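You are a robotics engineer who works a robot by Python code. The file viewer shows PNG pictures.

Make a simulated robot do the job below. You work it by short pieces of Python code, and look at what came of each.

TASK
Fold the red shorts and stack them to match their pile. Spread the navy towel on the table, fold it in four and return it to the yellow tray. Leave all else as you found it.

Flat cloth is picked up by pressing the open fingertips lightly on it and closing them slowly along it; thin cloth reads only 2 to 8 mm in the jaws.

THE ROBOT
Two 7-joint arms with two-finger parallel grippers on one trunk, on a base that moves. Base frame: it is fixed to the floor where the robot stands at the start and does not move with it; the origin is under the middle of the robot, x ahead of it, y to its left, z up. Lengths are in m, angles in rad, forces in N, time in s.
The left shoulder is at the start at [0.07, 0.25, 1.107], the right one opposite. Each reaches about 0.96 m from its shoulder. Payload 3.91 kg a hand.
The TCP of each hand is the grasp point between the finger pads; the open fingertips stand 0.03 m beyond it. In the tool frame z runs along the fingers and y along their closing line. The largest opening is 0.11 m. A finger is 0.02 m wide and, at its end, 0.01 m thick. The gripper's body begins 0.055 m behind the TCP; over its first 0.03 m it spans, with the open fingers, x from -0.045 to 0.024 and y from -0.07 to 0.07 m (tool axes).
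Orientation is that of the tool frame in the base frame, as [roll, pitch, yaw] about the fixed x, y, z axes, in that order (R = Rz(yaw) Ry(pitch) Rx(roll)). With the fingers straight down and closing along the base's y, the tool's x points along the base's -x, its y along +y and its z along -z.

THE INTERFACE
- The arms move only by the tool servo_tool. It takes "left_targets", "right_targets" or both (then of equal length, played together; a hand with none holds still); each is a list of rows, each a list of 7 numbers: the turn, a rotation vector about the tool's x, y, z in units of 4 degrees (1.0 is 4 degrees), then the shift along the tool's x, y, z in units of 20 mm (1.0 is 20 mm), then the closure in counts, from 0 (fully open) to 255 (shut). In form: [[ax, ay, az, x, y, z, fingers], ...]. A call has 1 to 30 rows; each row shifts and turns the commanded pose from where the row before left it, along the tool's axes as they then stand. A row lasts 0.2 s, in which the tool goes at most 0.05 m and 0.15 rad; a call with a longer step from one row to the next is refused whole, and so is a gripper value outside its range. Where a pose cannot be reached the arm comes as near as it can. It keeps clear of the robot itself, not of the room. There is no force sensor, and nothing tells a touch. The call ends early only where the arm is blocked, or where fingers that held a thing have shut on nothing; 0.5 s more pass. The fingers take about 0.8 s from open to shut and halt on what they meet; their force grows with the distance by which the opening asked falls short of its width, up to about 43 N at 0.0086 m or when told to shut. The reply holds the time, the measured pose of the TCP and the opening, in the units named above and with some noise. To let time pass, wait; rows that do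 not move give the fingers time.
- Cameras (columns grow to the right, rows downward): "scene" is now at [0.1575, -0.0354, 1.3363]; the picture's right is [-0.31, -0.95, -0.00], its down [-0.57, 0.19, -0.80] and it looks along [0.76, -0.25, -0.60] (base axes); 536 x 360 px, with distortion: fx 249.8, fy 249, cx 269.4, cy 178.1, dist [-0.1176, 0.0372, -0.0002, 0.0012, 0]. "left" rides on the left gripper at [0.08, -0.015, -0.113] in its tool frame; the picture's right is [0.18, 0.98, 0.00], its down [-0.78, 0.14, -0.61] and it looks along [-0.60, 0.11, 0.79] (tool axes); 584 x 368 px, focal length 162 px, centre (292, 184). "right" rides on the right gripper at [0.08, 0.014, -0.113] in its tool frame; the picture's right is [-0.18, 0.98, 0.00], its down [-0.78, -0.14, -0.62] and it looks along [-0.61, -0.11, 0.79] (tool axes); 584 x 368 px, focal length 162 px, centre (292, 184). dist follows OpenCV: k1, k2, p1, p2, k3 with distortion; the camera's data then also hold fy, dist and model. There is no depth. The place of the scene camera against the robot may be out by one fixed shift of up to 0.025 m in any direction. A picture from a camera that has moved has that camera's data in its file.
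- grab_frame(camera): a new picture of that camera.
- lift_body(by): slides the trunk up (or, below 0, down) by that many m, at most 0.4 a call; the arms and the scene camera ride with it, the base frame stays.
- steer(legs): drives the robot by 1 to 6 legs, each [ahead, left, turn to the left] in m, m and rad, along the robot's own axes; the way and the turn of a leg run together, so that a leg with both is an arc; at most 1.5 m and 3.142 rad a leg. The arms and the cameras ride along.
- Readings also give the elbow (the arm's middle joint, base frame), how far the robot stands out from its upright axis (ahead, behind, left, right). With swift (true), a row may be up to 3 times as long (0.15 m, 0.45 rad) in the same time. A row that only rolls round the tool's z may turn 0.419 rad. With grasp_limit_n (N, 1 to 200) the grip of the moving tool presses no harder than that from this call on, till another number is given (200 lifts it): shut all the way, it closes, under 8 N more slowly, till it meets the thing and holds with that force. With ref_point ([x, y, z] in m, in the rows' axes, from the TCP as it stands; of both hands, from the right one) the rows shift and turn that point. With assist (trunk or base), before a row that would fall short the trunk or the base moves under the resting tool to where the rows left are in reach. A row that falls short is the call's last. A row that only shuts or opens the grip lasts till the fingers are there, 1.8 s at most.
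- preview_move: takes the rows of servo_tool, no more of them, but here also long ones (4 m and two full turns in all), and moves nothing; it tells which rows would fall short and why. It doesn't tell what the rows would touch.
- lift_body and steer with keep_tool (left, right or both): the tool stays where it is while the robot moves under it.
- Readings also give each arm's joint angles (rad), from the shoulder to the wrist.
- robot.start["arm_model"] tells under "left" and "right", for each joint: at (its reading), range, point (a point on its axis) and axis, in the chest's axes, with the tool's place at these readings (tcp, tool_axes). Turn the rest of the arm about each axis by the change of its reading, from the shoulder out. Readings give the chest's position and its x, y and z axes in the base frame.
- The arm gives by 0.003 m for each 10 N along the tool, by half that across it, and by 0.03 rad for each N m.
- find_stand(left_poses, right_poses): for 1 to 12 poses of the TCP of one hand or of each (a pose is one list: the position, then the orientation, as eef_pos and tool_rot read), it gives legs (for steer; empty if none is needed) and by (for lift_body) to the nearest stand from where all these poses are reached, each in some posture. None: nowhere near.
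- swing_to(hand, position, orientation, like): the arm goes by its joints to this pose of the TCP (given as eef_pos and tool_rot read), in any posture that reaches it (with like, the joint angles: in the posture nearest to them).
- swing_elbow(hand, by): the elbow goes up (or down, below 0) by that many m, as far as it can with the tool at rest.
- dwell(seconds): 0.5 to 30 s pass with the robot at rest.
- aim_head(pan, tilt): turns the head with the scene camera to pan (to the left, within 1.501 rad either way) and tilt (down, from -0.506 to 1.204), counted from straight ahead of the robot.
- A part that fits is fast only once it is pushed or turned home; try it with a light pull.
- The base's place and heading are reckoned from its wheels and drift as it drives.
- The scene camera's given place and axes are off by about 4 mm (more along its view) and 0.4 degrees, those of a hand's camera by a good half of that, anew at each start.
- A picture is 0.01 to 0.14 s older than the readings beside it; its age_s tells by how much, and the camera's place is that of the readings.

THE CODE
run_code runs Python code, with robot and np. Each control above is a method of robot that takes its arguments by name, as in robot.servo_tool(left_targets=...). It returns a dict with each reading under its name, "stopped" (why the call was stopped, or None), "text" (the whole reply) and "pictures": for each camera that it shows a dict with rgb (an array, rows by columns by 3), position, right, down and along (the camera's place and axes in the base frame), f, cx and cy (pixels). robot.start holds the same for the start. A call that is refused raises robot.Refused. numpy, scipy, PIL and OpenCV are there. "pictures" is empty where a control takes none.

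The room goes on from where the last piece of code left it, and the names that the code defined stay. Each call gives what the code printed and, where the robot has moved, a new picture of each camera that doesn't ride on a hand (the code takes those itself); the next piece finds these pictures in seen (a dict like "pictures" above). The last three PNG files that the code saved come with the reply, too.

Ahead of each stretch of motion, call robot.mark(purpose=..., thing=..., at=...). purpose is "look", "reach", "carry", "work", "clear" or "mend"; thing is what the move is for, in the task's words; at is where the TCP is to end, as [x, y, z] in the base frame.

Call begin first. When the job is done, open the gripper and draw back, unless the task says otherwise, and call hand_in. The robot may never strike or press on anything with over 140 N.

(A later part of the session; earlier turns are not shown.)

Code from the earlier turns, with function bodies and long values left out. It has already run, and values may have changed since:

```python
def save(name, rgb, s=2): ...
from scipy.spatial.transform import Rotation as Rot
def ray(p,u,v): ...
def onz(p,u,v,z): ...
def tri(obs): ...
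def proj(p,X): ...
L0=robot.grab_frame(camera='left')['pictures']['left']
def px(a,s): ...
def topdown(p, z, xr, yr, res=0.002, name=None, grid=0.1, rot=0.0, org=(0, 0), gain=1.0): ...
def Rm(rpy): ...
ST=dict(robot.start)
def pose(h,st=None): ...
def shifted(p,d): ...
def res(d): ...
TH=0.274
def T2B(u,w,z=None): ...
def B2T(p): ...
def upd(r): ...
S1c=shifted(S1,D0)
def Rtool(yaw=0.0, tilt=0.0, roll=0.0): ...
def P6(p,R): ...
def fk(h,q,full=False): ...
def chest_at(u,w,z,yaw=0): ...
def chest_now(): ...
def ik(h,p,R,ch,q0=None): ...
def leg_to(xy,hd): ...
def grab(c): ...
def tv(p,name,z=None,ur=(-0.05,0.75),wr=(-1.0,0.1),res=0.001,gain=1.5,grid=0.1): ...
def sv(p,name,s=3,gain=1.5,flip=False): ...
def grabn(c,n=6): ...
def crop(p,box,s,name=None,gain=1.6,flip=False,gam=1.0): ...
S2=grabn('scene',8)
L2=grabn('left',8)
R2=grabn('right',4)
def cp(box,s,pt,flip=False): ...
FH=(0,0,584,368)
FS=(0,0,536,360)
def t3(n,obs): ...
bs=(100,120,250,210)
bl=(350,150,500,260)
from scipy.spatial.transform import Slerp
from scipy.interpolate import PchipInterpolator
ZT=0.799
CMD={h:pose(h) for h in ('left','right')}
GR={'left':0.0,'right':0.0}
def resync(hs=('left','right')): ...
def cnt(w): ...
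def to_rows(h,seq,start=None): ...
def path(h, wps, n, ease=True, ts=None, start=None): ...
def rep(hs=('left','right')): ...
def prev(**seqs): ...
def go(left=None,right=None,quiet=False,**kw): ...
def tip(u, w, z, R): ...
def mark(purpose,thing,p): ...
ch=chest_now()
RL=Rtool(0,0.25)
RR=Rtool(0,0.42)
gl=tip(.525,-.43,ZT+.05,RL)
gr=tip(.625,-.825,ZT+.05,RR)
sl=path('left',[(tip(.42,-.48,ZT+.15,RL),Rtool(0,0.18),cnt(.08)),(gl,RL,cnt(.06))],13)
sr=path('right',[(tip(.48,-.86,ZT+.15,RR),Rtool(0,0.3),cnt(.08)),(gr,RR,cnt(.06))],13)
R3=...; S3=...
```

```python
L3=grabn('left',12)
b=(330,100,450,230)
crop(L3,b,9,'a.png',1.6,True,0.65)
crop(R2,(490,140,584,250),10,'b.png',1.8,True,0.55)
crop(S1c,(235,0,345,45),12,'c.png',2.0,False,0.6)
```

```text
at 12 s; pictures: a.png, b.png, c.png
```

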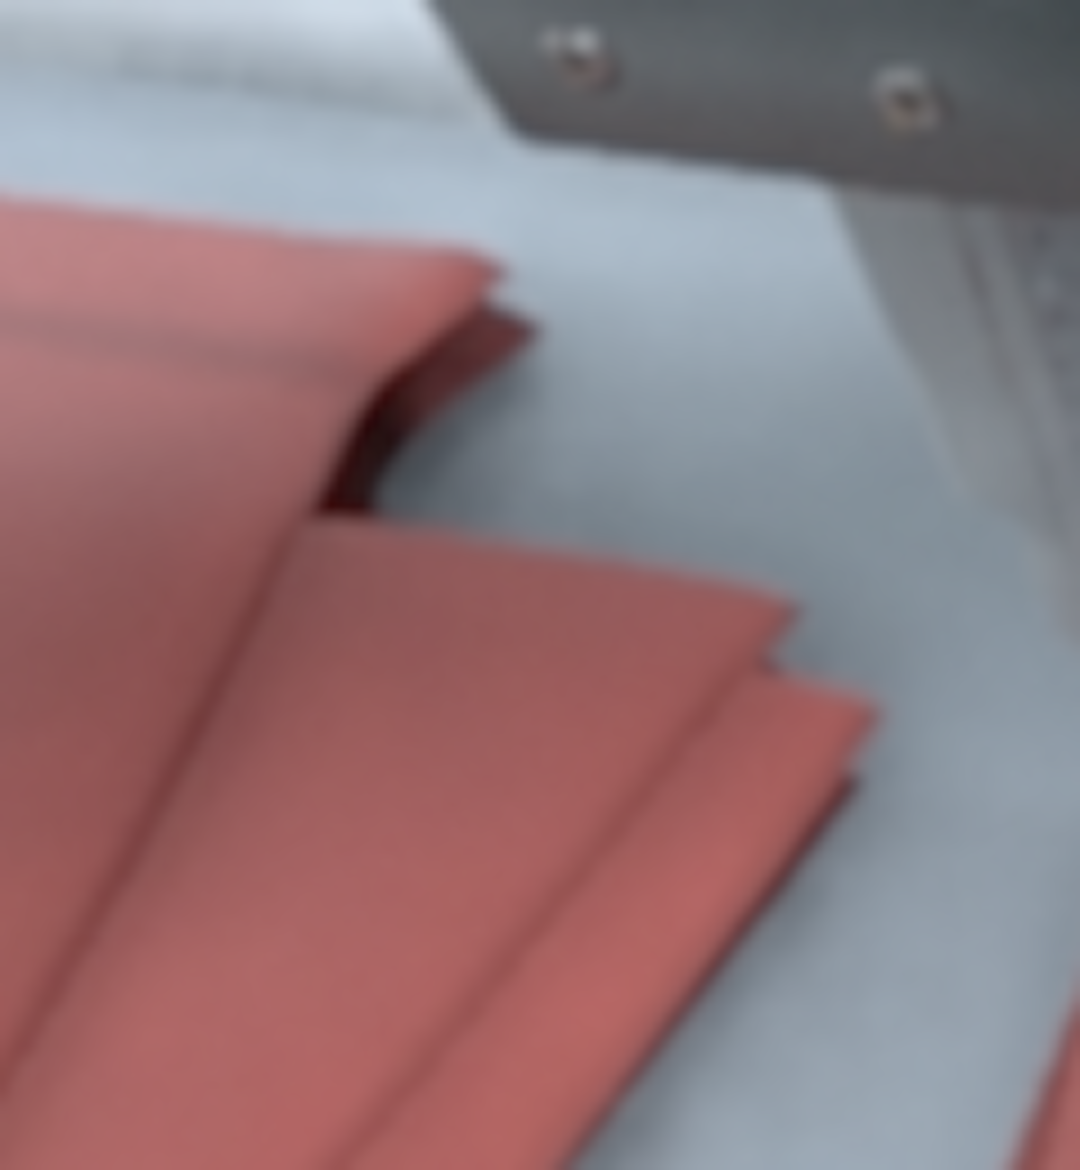

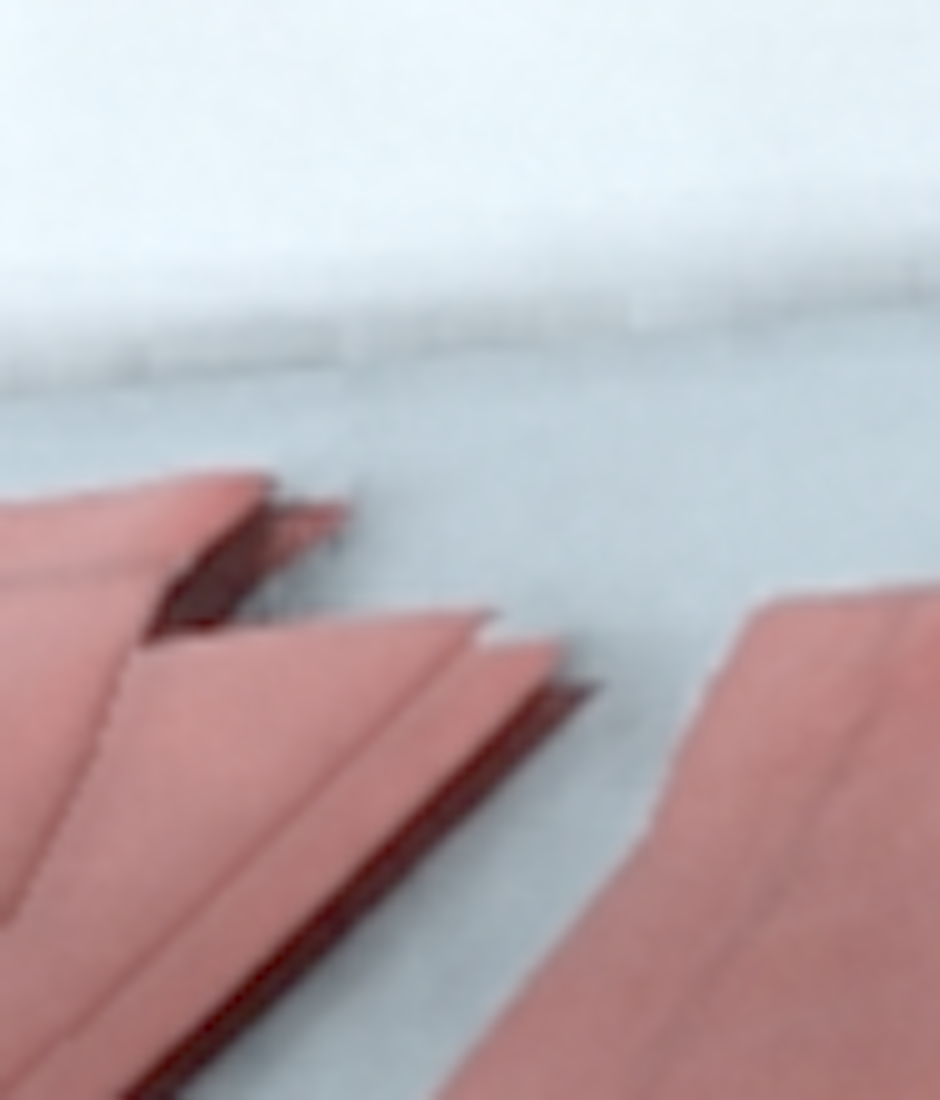

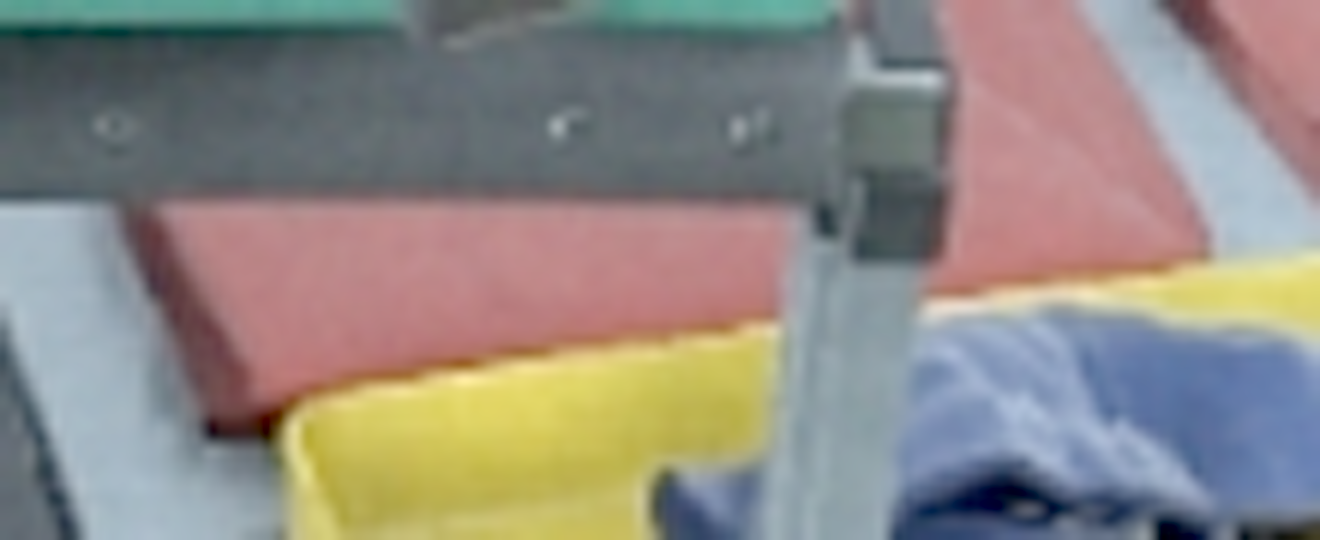

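```python
t3('far waist',[(L3,*cp(FH,2.5,(662,544),True)),(R2,*cp(FH,2,(151,356),True)),(S3,*cp(FS,2.5,(602,385)))])
t3('far hem',[(R3,*cp(FH,2.5,(799,545),True)),(S3,*cp(FS,2.5,(956,368)))])
t3('far hem',[(R3,*cp(FH,2.5,(799,545),True)),(S3,*cp(FS,2.5,(956,368))),(L0,*px((246,550),2))])
br=(490,140,584,250)
for n,a,c in [('waist top',(505,268),(275,482)),('waist low',(542,325),(352,507)),('hem1',(803,603),(497,612)),('hem2',(884,708),(565,643)),('hem low',(860,778),(607,683))]:
    t3(n,[(L3,*cp(b,9,a,True)),(R2,*cp(br,10,c,True))])
a=tv(L3,'a.png',z=0.805,ur=(0.4,0.7),wr=(-0.6,-0.3),res=0.0004,grid=0.02,gain=1.5)
a=tv(R3,'b.png',z=0.802,ur=(0.45,0.75),wr=(-0.98,-0.68),res=0.0004,grid=0.02,gain=1.5)
```

```text
far waist [ 0.535  -0.395   0.8152] [0.001, 0.0024, 0.0018]
far hem [ 0.6604 -0.8691  0.7999] [0.0018, 0.0018]
far hem [ 0.646  -0.8663  0.8054] [0.0069, 0.0027, 0.0096]
waist top [ 0.5983 -0.2548  0.8275] [0.0012, 0.0012]
waist low [ 0.6033 -0.2531  0.812 ] [0.0015, 0.0015]
hem1 [ 0.5354 -0.3436  0.8254] [0.0007, 0.0007]
hem2 [ 0.5253 -0.3594  0.8201] [0.0012, 0.0012]
hem low [ 0.5253 -0.353   0.804 ] [0.0014, 0.0014]
at 12 s; pictures: a.png, b.png
```

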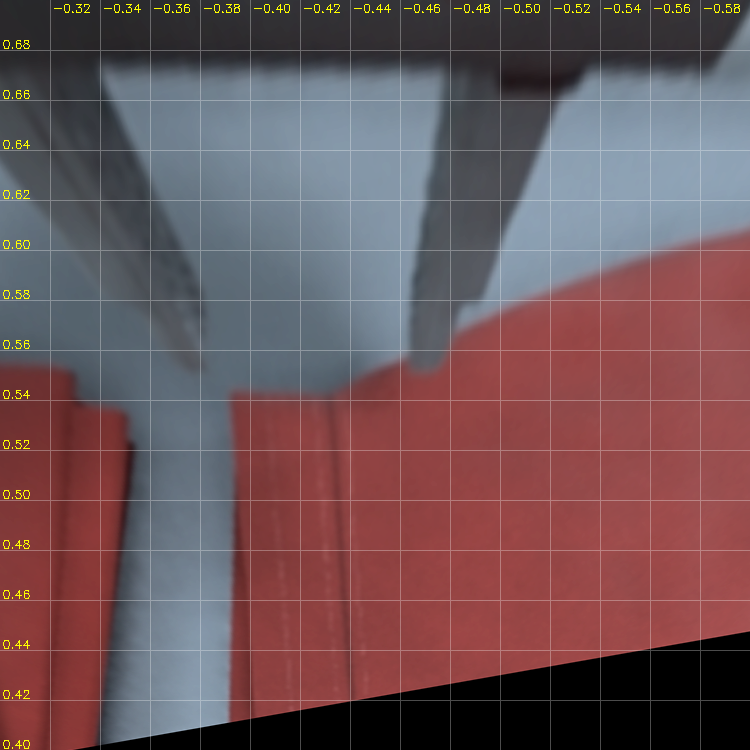

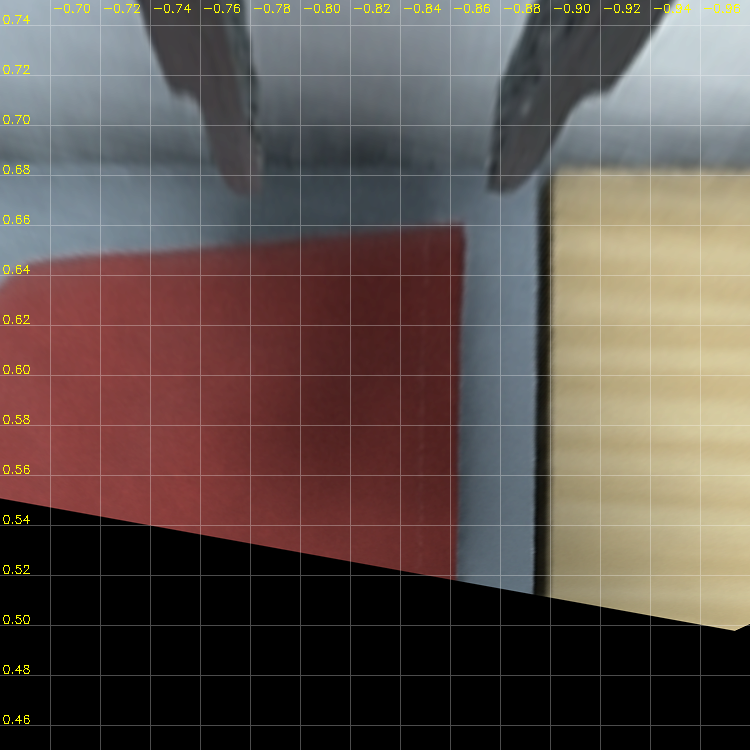

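```python
def tipz(h):
    p,R=pose(h); return (p+0.03*R[:,2])[2]-0.01*abs(R[2,0])
gl=tip(.528,-.437,ZT+.001,RL); gr=tip(.641,-.822,ZT+.001,RR)
sl=path('left',[(gl,RL,cnt(.06))],6); sr=path('right',[(gr,RR,cnt(.06))],6)
if 'every row' in prev(left=sl,right=sr):
    mark('reach','far corners of the red shorts',gl)
    go(sl,sr); print(tipz('left'),tipz('right'))
    L4=grabn('left',3); R4=grabn('right',3)
    sv(L4,'a.png',2,1.5,True); sv(R4,'b.png',2,1.5,True)
```

```text
left max step 0.011 m 0.000 rad
right max step 0.011 m 0.000 rad
every row is in reach
t 13.3 chest z 1.1066
left T [ 0.5193 -0.4361  0.8323] err [-0.0013  0.0009  0.0008] rot err 0.003 w 0.059 q [1.459, 0.4, -1.609, 1.173, -1.822, 1.279, -2.316] elb [ 0.1943 -0.1885  1.064 ]
right T [ 0.6281 -0.822   0.8328] err [-0.0007 -0.      0.0013] rot err 0.004 w 0.059 q [1.501, 0.305, -1.759, 0.672, -1.611, 0.993, -2.735] elb [ 0.1963 -0.9278  1.0761]
0.8007586246214837 0.8013205979053027
at 13 s; pictures: scene, a.png, b.png
```

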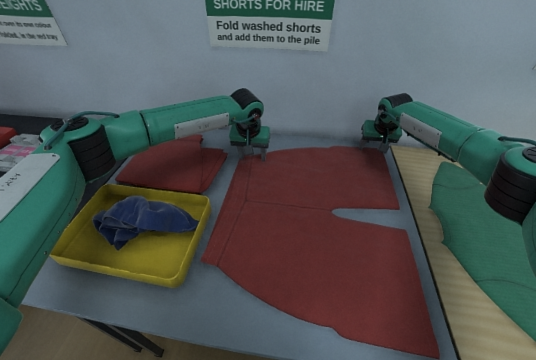

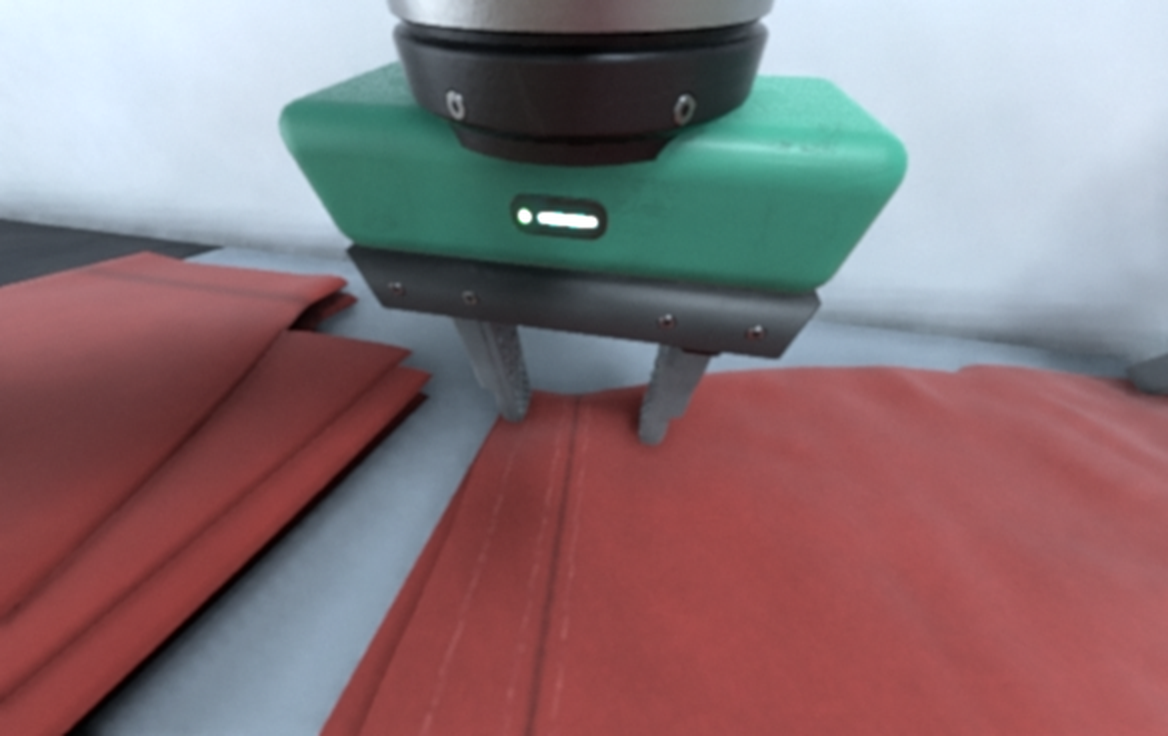

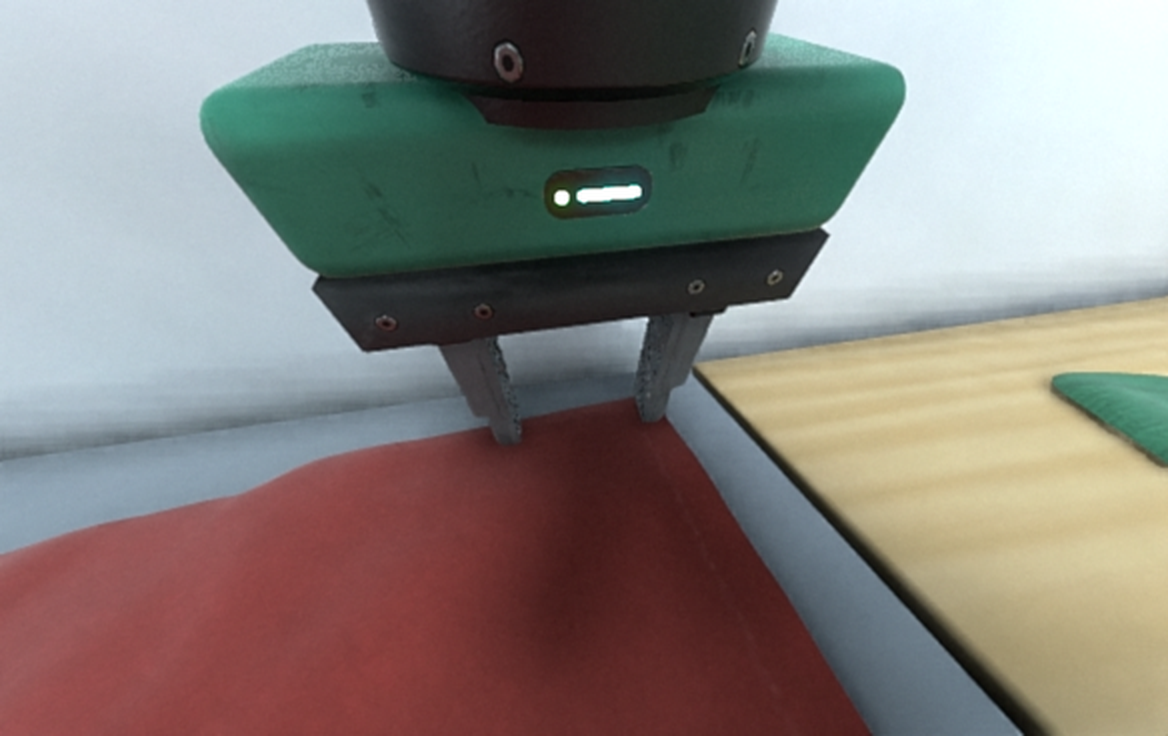

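```python
def press(hs,step=0.003,lag=0.0028,maxn=5):
    done={h:False for h in hs}
    for i in range(maxn):
        seq={h:[(CMD[h][0]-[0,0,step],CMD[h][1],GR[h])] for h in hs if not done[h]}
        if not seq: break
        r=go(quiet=True,**seq)
        for h in seq:
            e=pose(h)[0][2]-CMD[h][0][2]
            print(i,h,'tipz %.4f lag %.4f'%(tipz(h),e),'rot',Rot.from_matrix(CMD[h][1].T@pose(h)[1]).as_rotvec())
            if e>lag or r['stopped']: done[h]=True
press(('left','right'))
rep()
L4=grabn('left',3); R4=grabn('right',3)
sv(L4,'a.png',2,1.5,True); sv(R4,'b.png',2,1.5,True)
```

```text
0 left tipz 0.7997 lag 0.0027 rot [-0.0027 -0.001   0.0033]
0 right tipz 0.7994 lag 0.0024 rot [-0.0022  0.003  -0.0015]
1 left tipz 0.7993 lag 0.0053 rot [-0.0042 -0.003   0.0052]
1 right tipz 0.7991 lag 0.0051 rot [-0.0011  0.     -0.0015]
left T [ 0.5189 -0.4363  0.8308] err [-0.0017  0.0007  0.0053] rot err 0.007 w 0.0591 q [1.456, 0.394, -1.611, 1.166, -1.827, 1.276, -2.316] elb [ 0.1945 -0.1909  1.0629]
right T [ 0.6282 -0.822   0.8306] err [-0.0006 -0.      0.0051] rot err 0.002 w 0.059 q [1.494, 0.3, -1.759, 0.661, -1.613, 0.988, -2.738] elb [ 0.1968 -0.9258  1.074 ]
at 15 s; pictures: scene, a.png, b.png
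```

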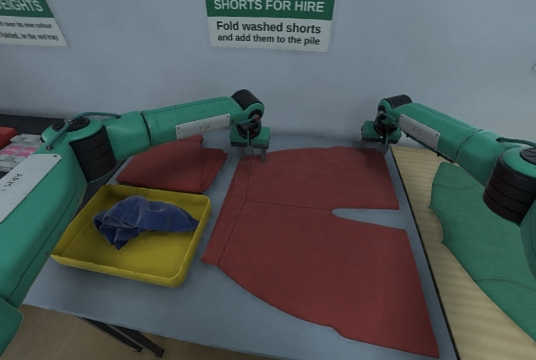

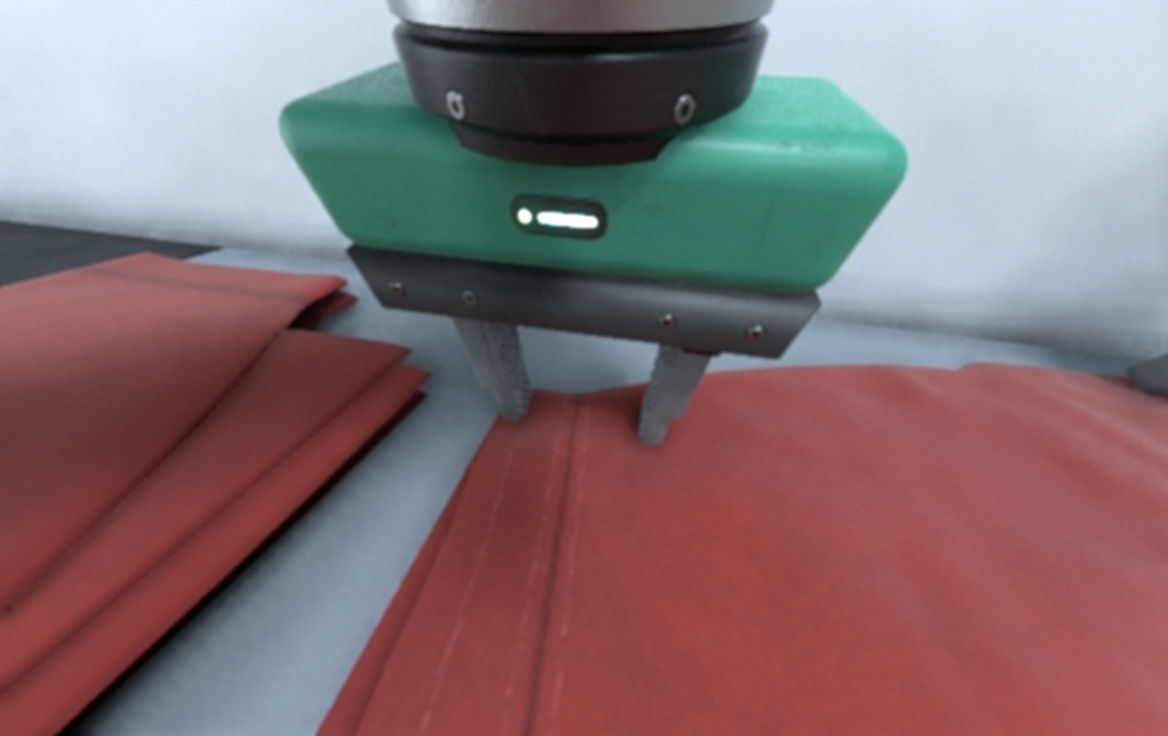

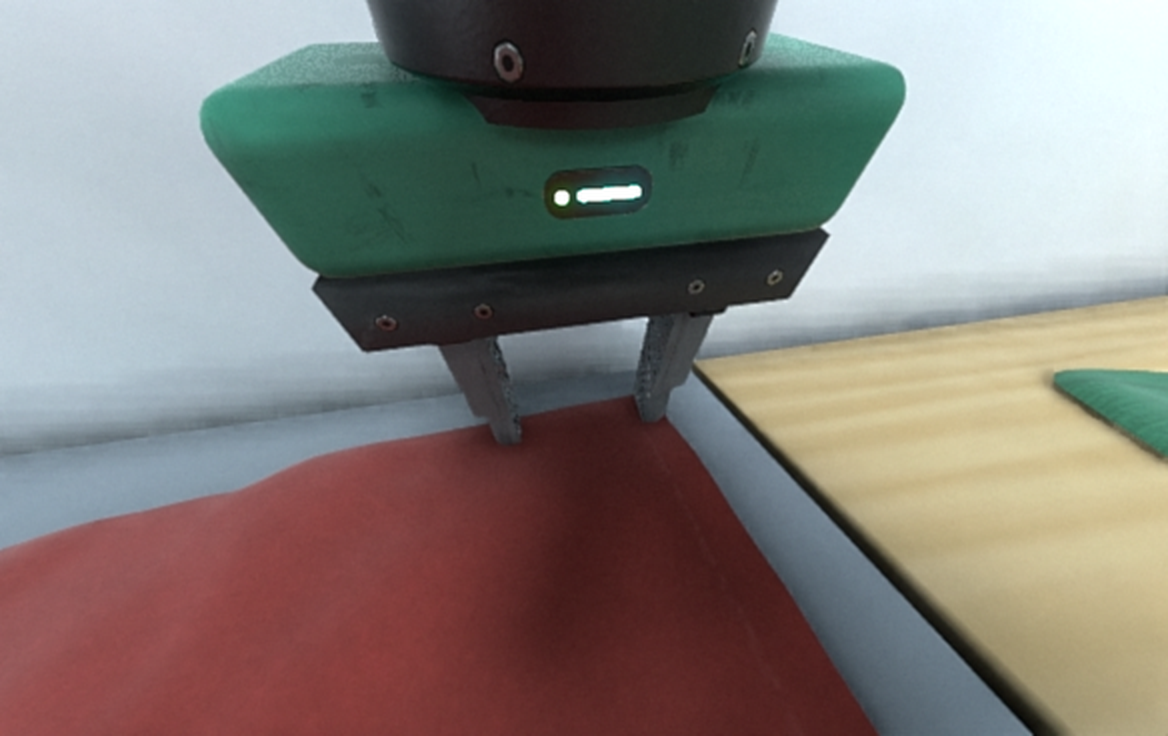

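```python
ZP=0.7962
def closing(h,u,w,R,z=None,n=9,hold=2):
    z=ZP if z is None else z
    p0=CMD[h][0].copy(); p1=tip(u,w,z,R); g0=GR[h]; s=[]
    for i in range(1,n+1):
        a=i/n; p=p0+(p1-p0)*a; p[2]=p1[2]; s.append((p,R,g0+(255-g0)*a))
    return s+[s[-1]]*hold
sl=closing('left',.528,-.437-.027,RL); sr=closing('right',.641,-.822+.027,RR)
mark('reach','far corners of the red shorts',sl[-1][0])
go(sl,sr); print(tipz('left'),tipz('right'))
L4=grabn('left',3); R4=grabn('right',3)
sv(L4,'a.png',2,1.5,True); sv(R4,'b.png',2,1.5,True)
```

```text
t 16.8 chest z 1.1065
left T [ 0.5194 -0.4625  0.8314] err [-0.0011  0.0015  0.0037] rot err 0.007 w 0.0071 q [1.459, 0.344, -1.614, 1.14, -1.833, 1.285, -2.283] elb [ 0.2016 -0.2104  1.0632]
right T [ 0.628  -0.7951  0.831 ] err [-0.0008 -0.0001  0.0033] rot err 0.003 w 0.0033 q [1.499, 0.264, -1.768, 0.663, -1.628, 0.993, -2.691] elb [ 0.2009 -0.9114  1.075 ]
0.799852382916176 0.7995330216203911
at 17 s; pictures: scene, a.png, b.png
```

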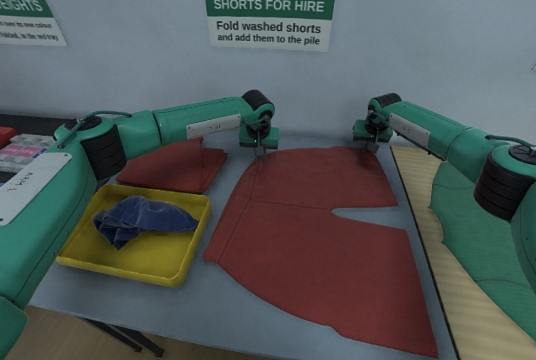

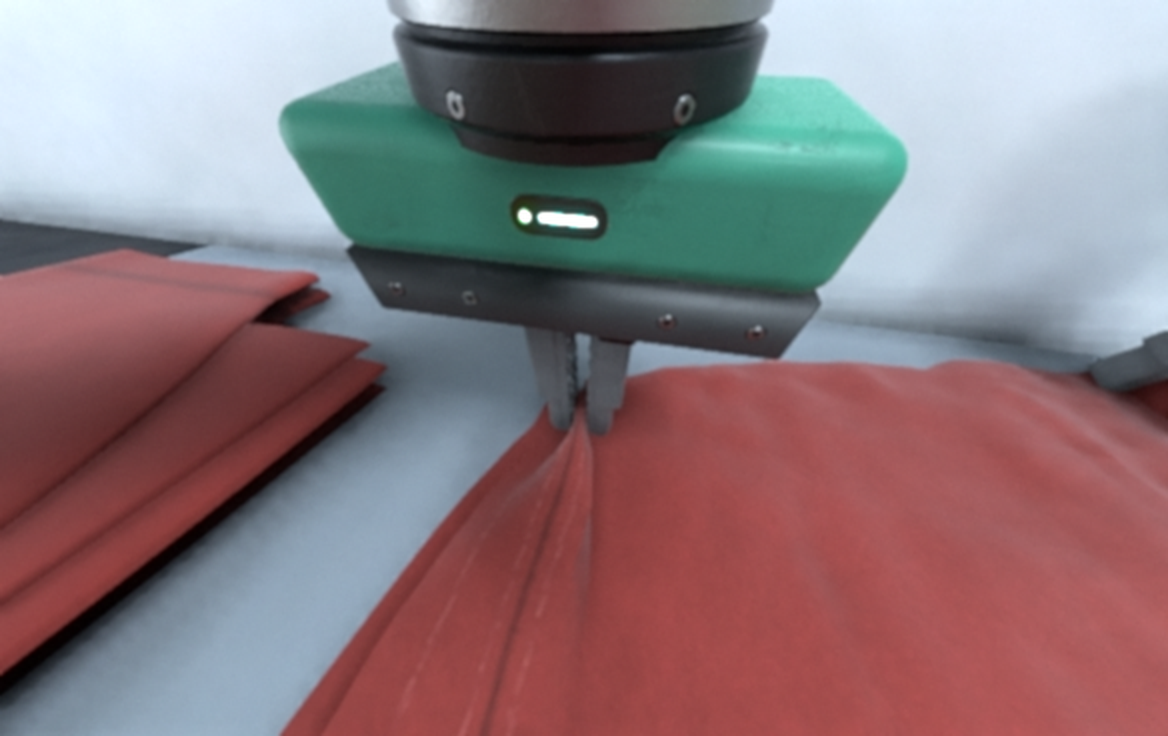

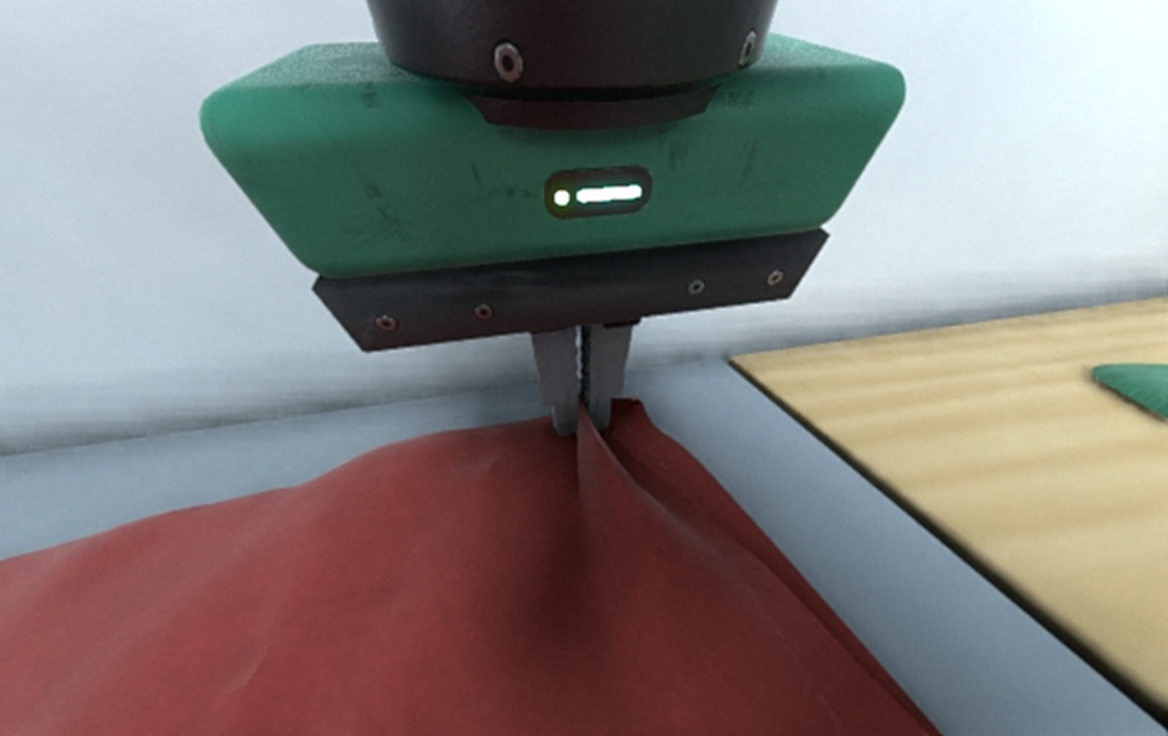

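```python
UF=0.343
def arcpt(r,s,hk=0.78):
    # s 0..1 along the fold; rounded triangle
    x=np.cos(np.pi*s)*0.35+(1-2*s)*0.65
    z=hk*r*(0.45*np.sin(np.pi*s)+0.55*(1-(np.sqrt((1-2*s)**2+0.04)-0.2)/(np.sqrt(1.04)-0.2)))
    return r*x,z
def foldseq(r,w,t0,t1,ss,z0=0.802,z1=0.815,uf=UF,rend=None):
    out=[]
    for s in ss:
        x,z=arcpt(r,s); R=Rtool(0,t0+(t1-t0)*s)
        if x<0 and rend: x*=rend/r
        out.append((tip(uf+x,w,z0+(z1-z0)*s+z,R),R,255.))
    return out
e=np.arange(1,14)/13; ss=0.5*(0.5*e+0.5*(0.5-0.5*np.cos(np.pi*e)))
sl=foldseq(.185,-.464,.25,.6,ss); sr=foldseq(.298,-.795,.42,.6,ss)
if 'every row' in prev(left=sl,right=sr):
    mark('work','fold the far leg of the red shorts onto the near leg',sl[-1][0])
    go(sl,sr)
    L4=grabn('left',3); R4=grabn('right',3); S4=grabn('scene',3)
    sv(L4,'a.png',2,1.5,True); sv(R4,'b.png',2,1.5,True); sv(S4,'c.png',2.5)
```

```text
left max step 0.026 m 0.017 rad
right max step 0.041 m 0.009 rad
every row is in reach
t 19.9 chest z 1.1082
left T [ 0.3294 -0.4631  0.9849] err [-0.0013  0.0009  0.0006] rot err 0.005 w 0.0042 q [1.681, 0.634, -1.559, 1.988, -1.878, 1.522, -1.765] elb [ 0.1535 -0.1044  1.1451]
right T [ 0.3267 -0.795   1.0735] err [-0.0017 -0.      0.0015] rot err 0.006 w 0.0032 q [2.037, 0.874, -1.761, 2.035, -1.698, 1.382, -1.977] elb [ 0.0521 -1.1191  1.2271]
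at 21 s; pictures: scene, a.png, b.png, c.png
```

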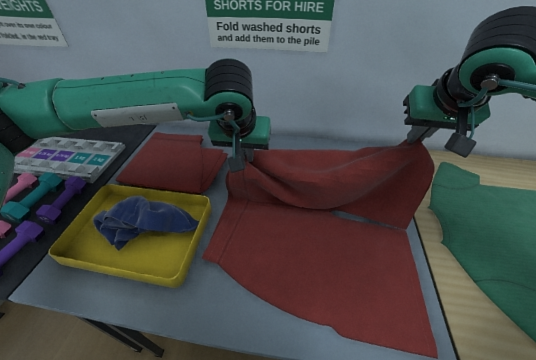

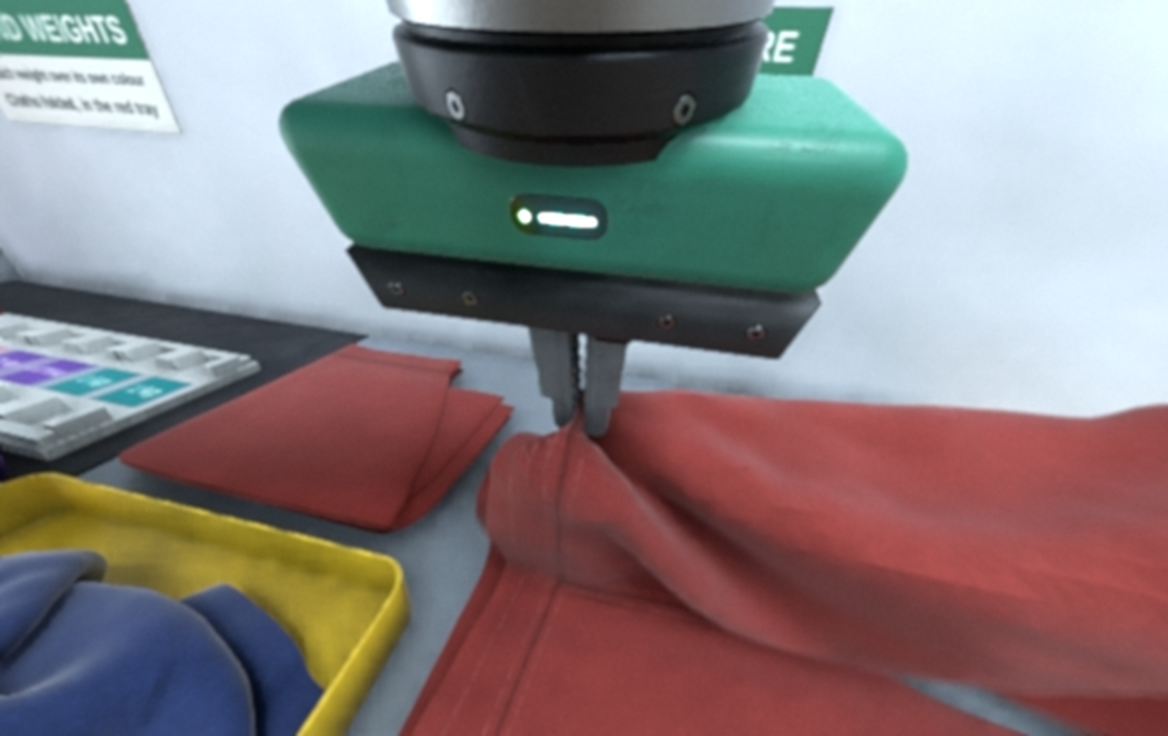

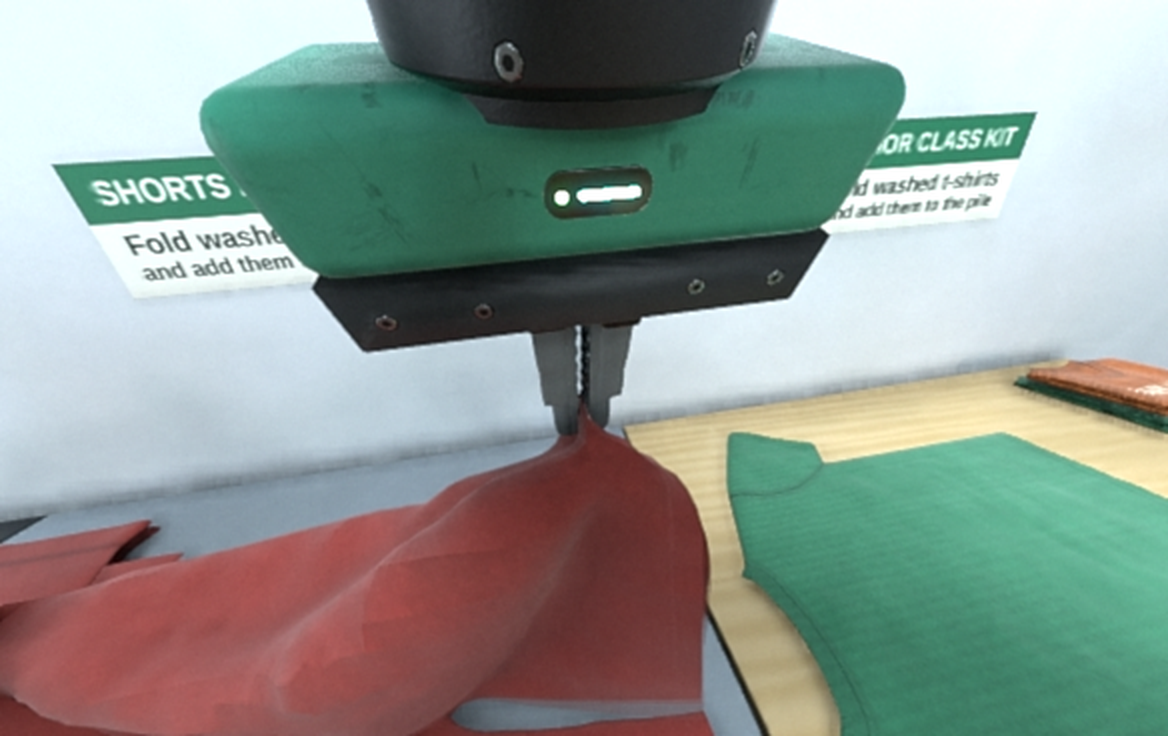

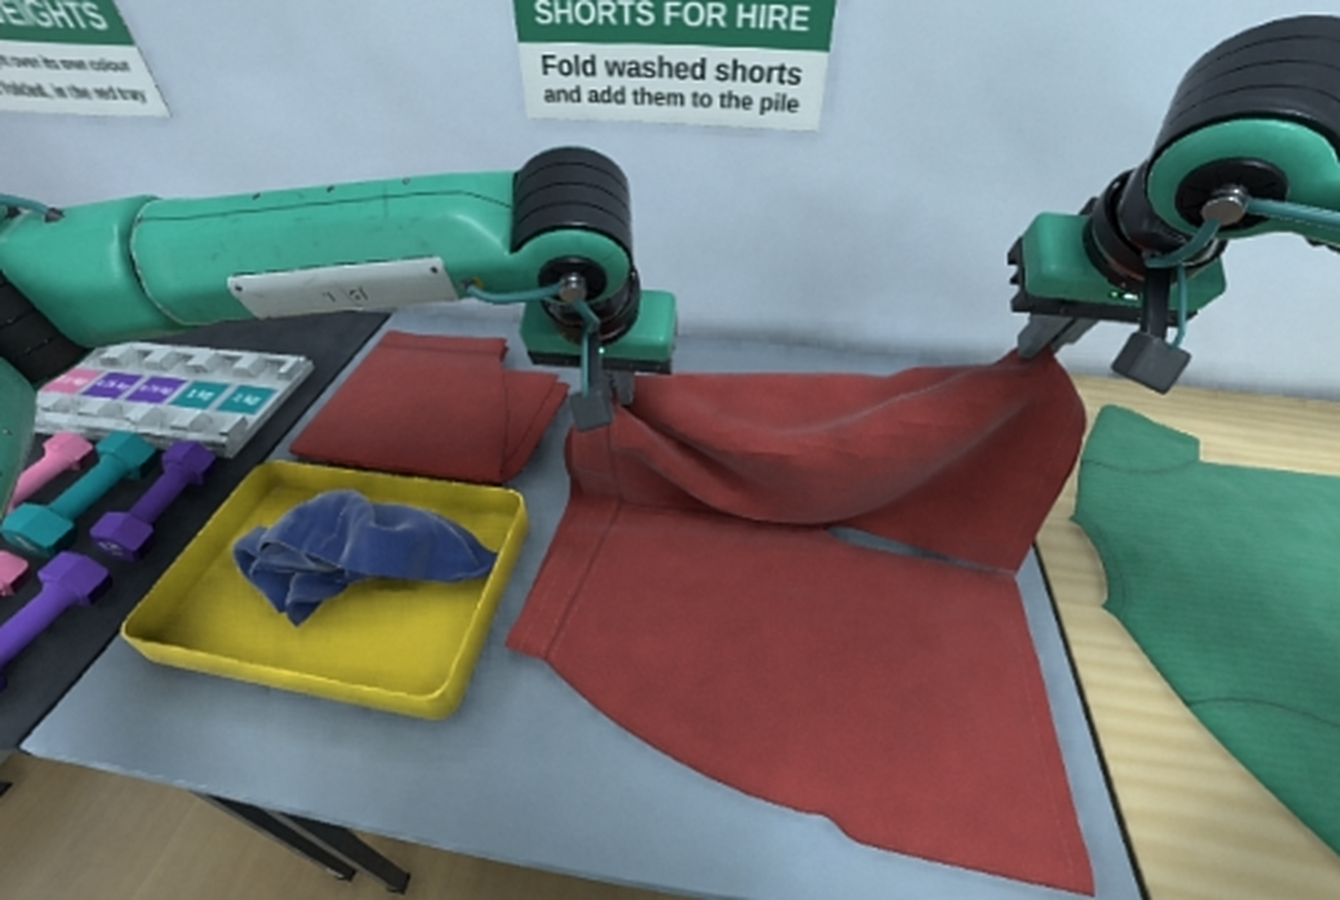

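```python
for zc in (1.3,1.35,1.4):
  ch=(chest_now()[0]*[1,1,0]+[0,0,zc],chest_now()[1])
  for t in (0.6,0.8):
    R=Rtool(0,t); q,e,er=ik('right',tip(.055,-.795,.815,R),R,ch); q2,e2,er2=ik('left',tip(.17,-.455,.815,R),R,ch)
    print(zc,t,q,round(e,4),q2,round(e2,4))
```

```text
1.3 0.6 [ 1.3739  0.4638 -2.5356  2.3827 -2.8323  1.5172 -0.7634] 0.0365 [ 1.4231  0.343  -2.4525  2.1632 -2.8323  1.342  -0.7717] 0.0001
1.3 0.8 [ 1.2914  0.2924 -2.5356  2.3592 -2.8323  1.8086 -0.6012] 0.0579 [ 1.4294  0.1669 -2.5356  2.144  -2.8323  1.5404 -0.5911] 0.0143
1.35 0.6 [ 1.2874  0.4256 -2.5356  2.2451 -2.8323  1.464  -0.7642] 0.0402 [ 1.3831  0.2424 -2.5356  2.0391 -2.8323  1.279  -0.6793] 0.0039
1.35 0.8 [ 1.213   0.2783 -2.5356  2.2165 -2.8323  1.7378 -0.6195] 0.0611 [ 1.3334  0.1457 -2.5356  2.0123 -2.8323  1.5014 -0.6103] 0.0202
1.4 0.6 [ 1.203   0.3898 -2.5356  2.0994 -2.8323  1.3993 -0.7692] 0.0423 [ 1.2885  0.2125 -2.5356  1.9019 -2.8323  1.2345 -0.6947] 0.0084
1.4 0.8 [ 1.1349  0.2621 -2.5356  2.0658 -2.8323  1.6576 -0.6383] 0.0623 [ 1.2397  0.1248 -2.5356  1.8698 -2.8323  1.4484 -0.6316] 0.0247
at 21 s; pictures: none, as the robot has not moved
```

```python
for ub,zc in ((-.254,1.3),(-.254,1.35),(-.38,1.107),(-.42,1.107),(-.42,1.25),(-.48,1.107)):
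  ch=chest_at(ub,-0.568,zc,-0.018)
  for t in (0.3,0.45,0.6,0.8):
    R=Rtool(0,t); q,e,er=ik('right',tip(.055,-.795,.815,R),R,ch); q2,e2,er2=ik('left',tip(.17,-.455,.815,R),R,ch)
    print(ub,zc,t,q.round(2),round(e,4),q2.round(2),round(e2,4))
```

```text
-0.254 1.3 0.3 [ 1.09  0.93 -2.15  2.37 -2.83  1.26 -1.34] 0.0 [ 1.1   0.63 -1.89  2.1  -2.54  1.32 -1.42] 0.0
-0.254 1.3 0.45 [ 1.41  0.62 -2.54  2.38 -2.83  1.29 -0.92] 0.0185 [ 1.06  0.63 -1.93  2.14 -2.75  1.38 -1.32] 0.0
-0.254 1.3 0.6 [ 1.38  0.48 -2.54  2.38 -2.83  1.49 -0.78] 0.0361 [ 1.4   0.36 -2.43  2.16 -2.83  1.35 -0.8 ] 0.0001
-0.254 1.3 0.8 [ 1.3   0.3  -2.54  2.35 -2.83  1.79 -0.61] 0.0579 [ 1.43  0.17 -2.54  2.14 -2.83  1.53 -0.59] 0.0135
-0.254 1.35 0.3 [ 1.08  0.86 -2.2   2.24 -2.83  1.17 -1.29] 0.0053 [ 1.02  0.6  -1.91  1.99 -2.61  1.25 -1.42] 0.0
-0.254 1.35 0.45 [ 1.33  0.56 -2.54  2.24 -2.83  1.25 -0.9 ] 0.0227 [ 0.98  0.6  -1.95  2.02 -2.83  1.31 -1.31] 0.0
-0.254 1.35 0.6 [ 1.29  0.43 -2.54  2.24 -2.83  1.44 -0.78] 0.0398 [ 1.38  0.24 -2.54  2.03 -2.83  1.27 -0.68] 0.0033
-0.254 1.35 0.8 [ 1.22  0.29 -2.54  2.21 -2.83  1.72 -0.63] 0.061 [ 1.33  0.15 -2.54  2.01 -2.83  1.5  -0.61] 0.0194
-0.38 1.107 0.3 [ 1.68  0.98 -1.98  2.39 -2.07  1.27 -1.65] 0.0 [ 1.48  0.65 -1.68  2.02 -2.01  1.41 -1.7 ] 0.0
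-0.38 1.107 0.45 [ 1.62  1.   -1.98  2.47 -2.3   1.31 -1.55] 0.0 [ 1.46  0.67 -1.71  2.1  -2.2   1.41 -1.6 ] 0.0
-0.38 1.107 0.6 [ 1.62  0.98 -2.06  2.48 -2.52  1.31 -1.44] 0.0146 [ 1.43  0.67 -1.74  2.17 -2.41  1.44 -1.51] 0.0
-0.38 1.107 0.8 [ 1.7   0.88 -2.3   2.48 -2.83  1.33 -1.2 ] 0.0325 [ 1.38  0.67 -1.79  2.24 -2.7   1.5  -1.41] 0.0
-0.42 1.107 0.3 [ 1.69  0.94 -1.97  2.28 -2.02  1.24 -1.72] 0.0 [ 1.48  0.62 -1.68  1.9  -1.98  1.38 -1.79] 0.0
-0.42 1.107 0.45 [ 1.64  0.97 -1.97  2.36 -2.25  1.25 -1.61] 0.0 [ 1.47  0.64 -1.7   1.99 -2.17  1.36 -1.68] 0.0
-0.42 1.107 0.6 [ 1.58  0.99 -1.97  2.42 -2.49  1.29 -1.52] 0.0 [ 1.44  0.66 -1.73  2.06 -2.38  1.37 -1.59] 0.0
-0.42 1.107 0.8 [ 1.48  1.   -2.    2.48 -2.83  1.36 -1.41] 0.0 [ 1.4   0.66 -1.77  2.13 -2.66  1.41 -1.47] 0.0
-0.42 1.25 0.3 [ 1.38  0.87 -2.04  2.11 -2.35  1.09 -1.63] 0.0 [ 1.28  0.57 -1.78  1.75 -2.2   1.19 -1.76] 0.0
-0.42 1.25 0.45 [ 1.32  0.89 -2.03  2.17 -2.6   1.13 -1.51] 0.0 [ 1.25  0.59 -1.81  1.83 -2.42  1.19 -1.63] 0.0
-0.42 1.25 0.6 [ 1.33  0.88 -2.12  2.21 -2.83  1.16 -1.35] 0.0014 [ 1.22  0.6  -1.83  1.88 -2.64  1.22 -1.51] 0.0
-0.42 1.25 0.8 [ 1.65  0.53 -2.54  2.21 -2.83  1.25 -0.88] 0.0246 [ 1.52  0.42 -2.32  1.92 -2.83  1.17 -0.98] 0.0001
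-0.48 1.107 0.3 [ 1.69  0.88 -1.95  2.11 -1.95  1.19 -1.84] 0.0 [ 1.48  0.57 -1.66  1.7  -1.94  1.33 -1.93] 0.0
-0.48 1.107 0.45 [ 1.66  0.91 -1.95  2.19 -2.17  1.18 -1.72] 0.0 [ 1.48  0.59 -1.69  1.8  -2.12  1.29 -1.81] 0.0
-0.48 1.107 0.6 [ 1.6   0.94 -1.95  2.26 -2.41  1.2  -1.61] 0.0 [ 1.46  0.62 -1.72  1.88 -2.32  1.28 -1.7 ] 0.0
-0.48 1.107 0.8 [ 1.51  0.96 -1.95  2.33 -2.74  1.25 -1.48] 0.0 [ 1.41  0.63 -1.75  1.96 -2.61  1.3  -1.56] 0.0
at 21 s; pictures: none, as the robot has not moved
```

```python
mark('work','fold the far leg of the red shorts onto the near leg',pose('left')[0])
r=upd(robot.steer(legs=[[-0.17,0.0,0.0]],keep_tool='both')); print(B2T(ST['robot x, y, heading'][:2]),ST['robot x, y, heading']); rep(); resync()
def lay(h,pts,n):
    return path(h,[(tip(u,w,z,Rtool(0,t)),Rtool(0,t),255.) for u,w,z,t in pts],n)
sl=lay('left',[(.285,-.461,.945,.55),(.23,-.458,.90,.66),(.195,-.457,.855,.70)],13)
sr=lay('right',[(.25,-.798,1.025,.62),(.16,-.80,.95,.72),(.095,-.80,.875,.76)],13)
if 'every row' in prev(left=sl,right=sr):
    mark('work','fold the far leg of the red shorts onto the near leg',sl[-1][0])
    go(sl,sr)
    L4=grabn('left',3); R4=grabn('right',3); S4=grabn('scene',3)
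    sv(L4,'a.png',2,1.5,True); sv(R4,'b.png',2,1.5,True); sv(S4,'c.png',2.5)
```

```text
[-0.425  -0.5647] [0.2656, -0.6756, 0.252]
left T [ 0.3314 -0.4662  0.9845] err [ 0.0008 -0.0022  0.0002] rot err 0.003 w 0.0042 q [1.651, 0.442, -1.555, 1.393, -1.864, 1.393, -2.15] elb [ 0.0231 -0.1728  1.1371]
right T [ 0.3277 -0.7972  1.0738] err [-0.0006 -0.0022  0.0018] rot err 0.008 w 0.0032 q [1.929, 0.628, -1.775, 1.456, -1.669, 1.26, -2.297] elb [-0.0462 -1.0434  1.2209]
left max step 0.020 m 0.034 rad
right max step 0.033 m 0.030 rad
every row is in reach
t 28.4 chest z 1.1062
left T [ 0.1751 -0.4572  0.8836] err [-0.0006 -0.0002 -0.0008] rot err 0.002 w 0.0043 q [1.503, 0.656, -1.705, 2.07, -2.414, 1.391, -1.581] elb [-0.0165 -0.0961  1.0811]
right T [ 0.0742 -0.8     0.9033] err [-0.0001 -0.     -0.0003] rot err 0.008 w 0.0032 q [1.735, 1.007, -1.983, 2.436, -2.508, 1.283, -1.513] elb [-0.1355 -1.1514  1.1361]
at 29 s; pictures: scene, a.png, b.png, c.png
```

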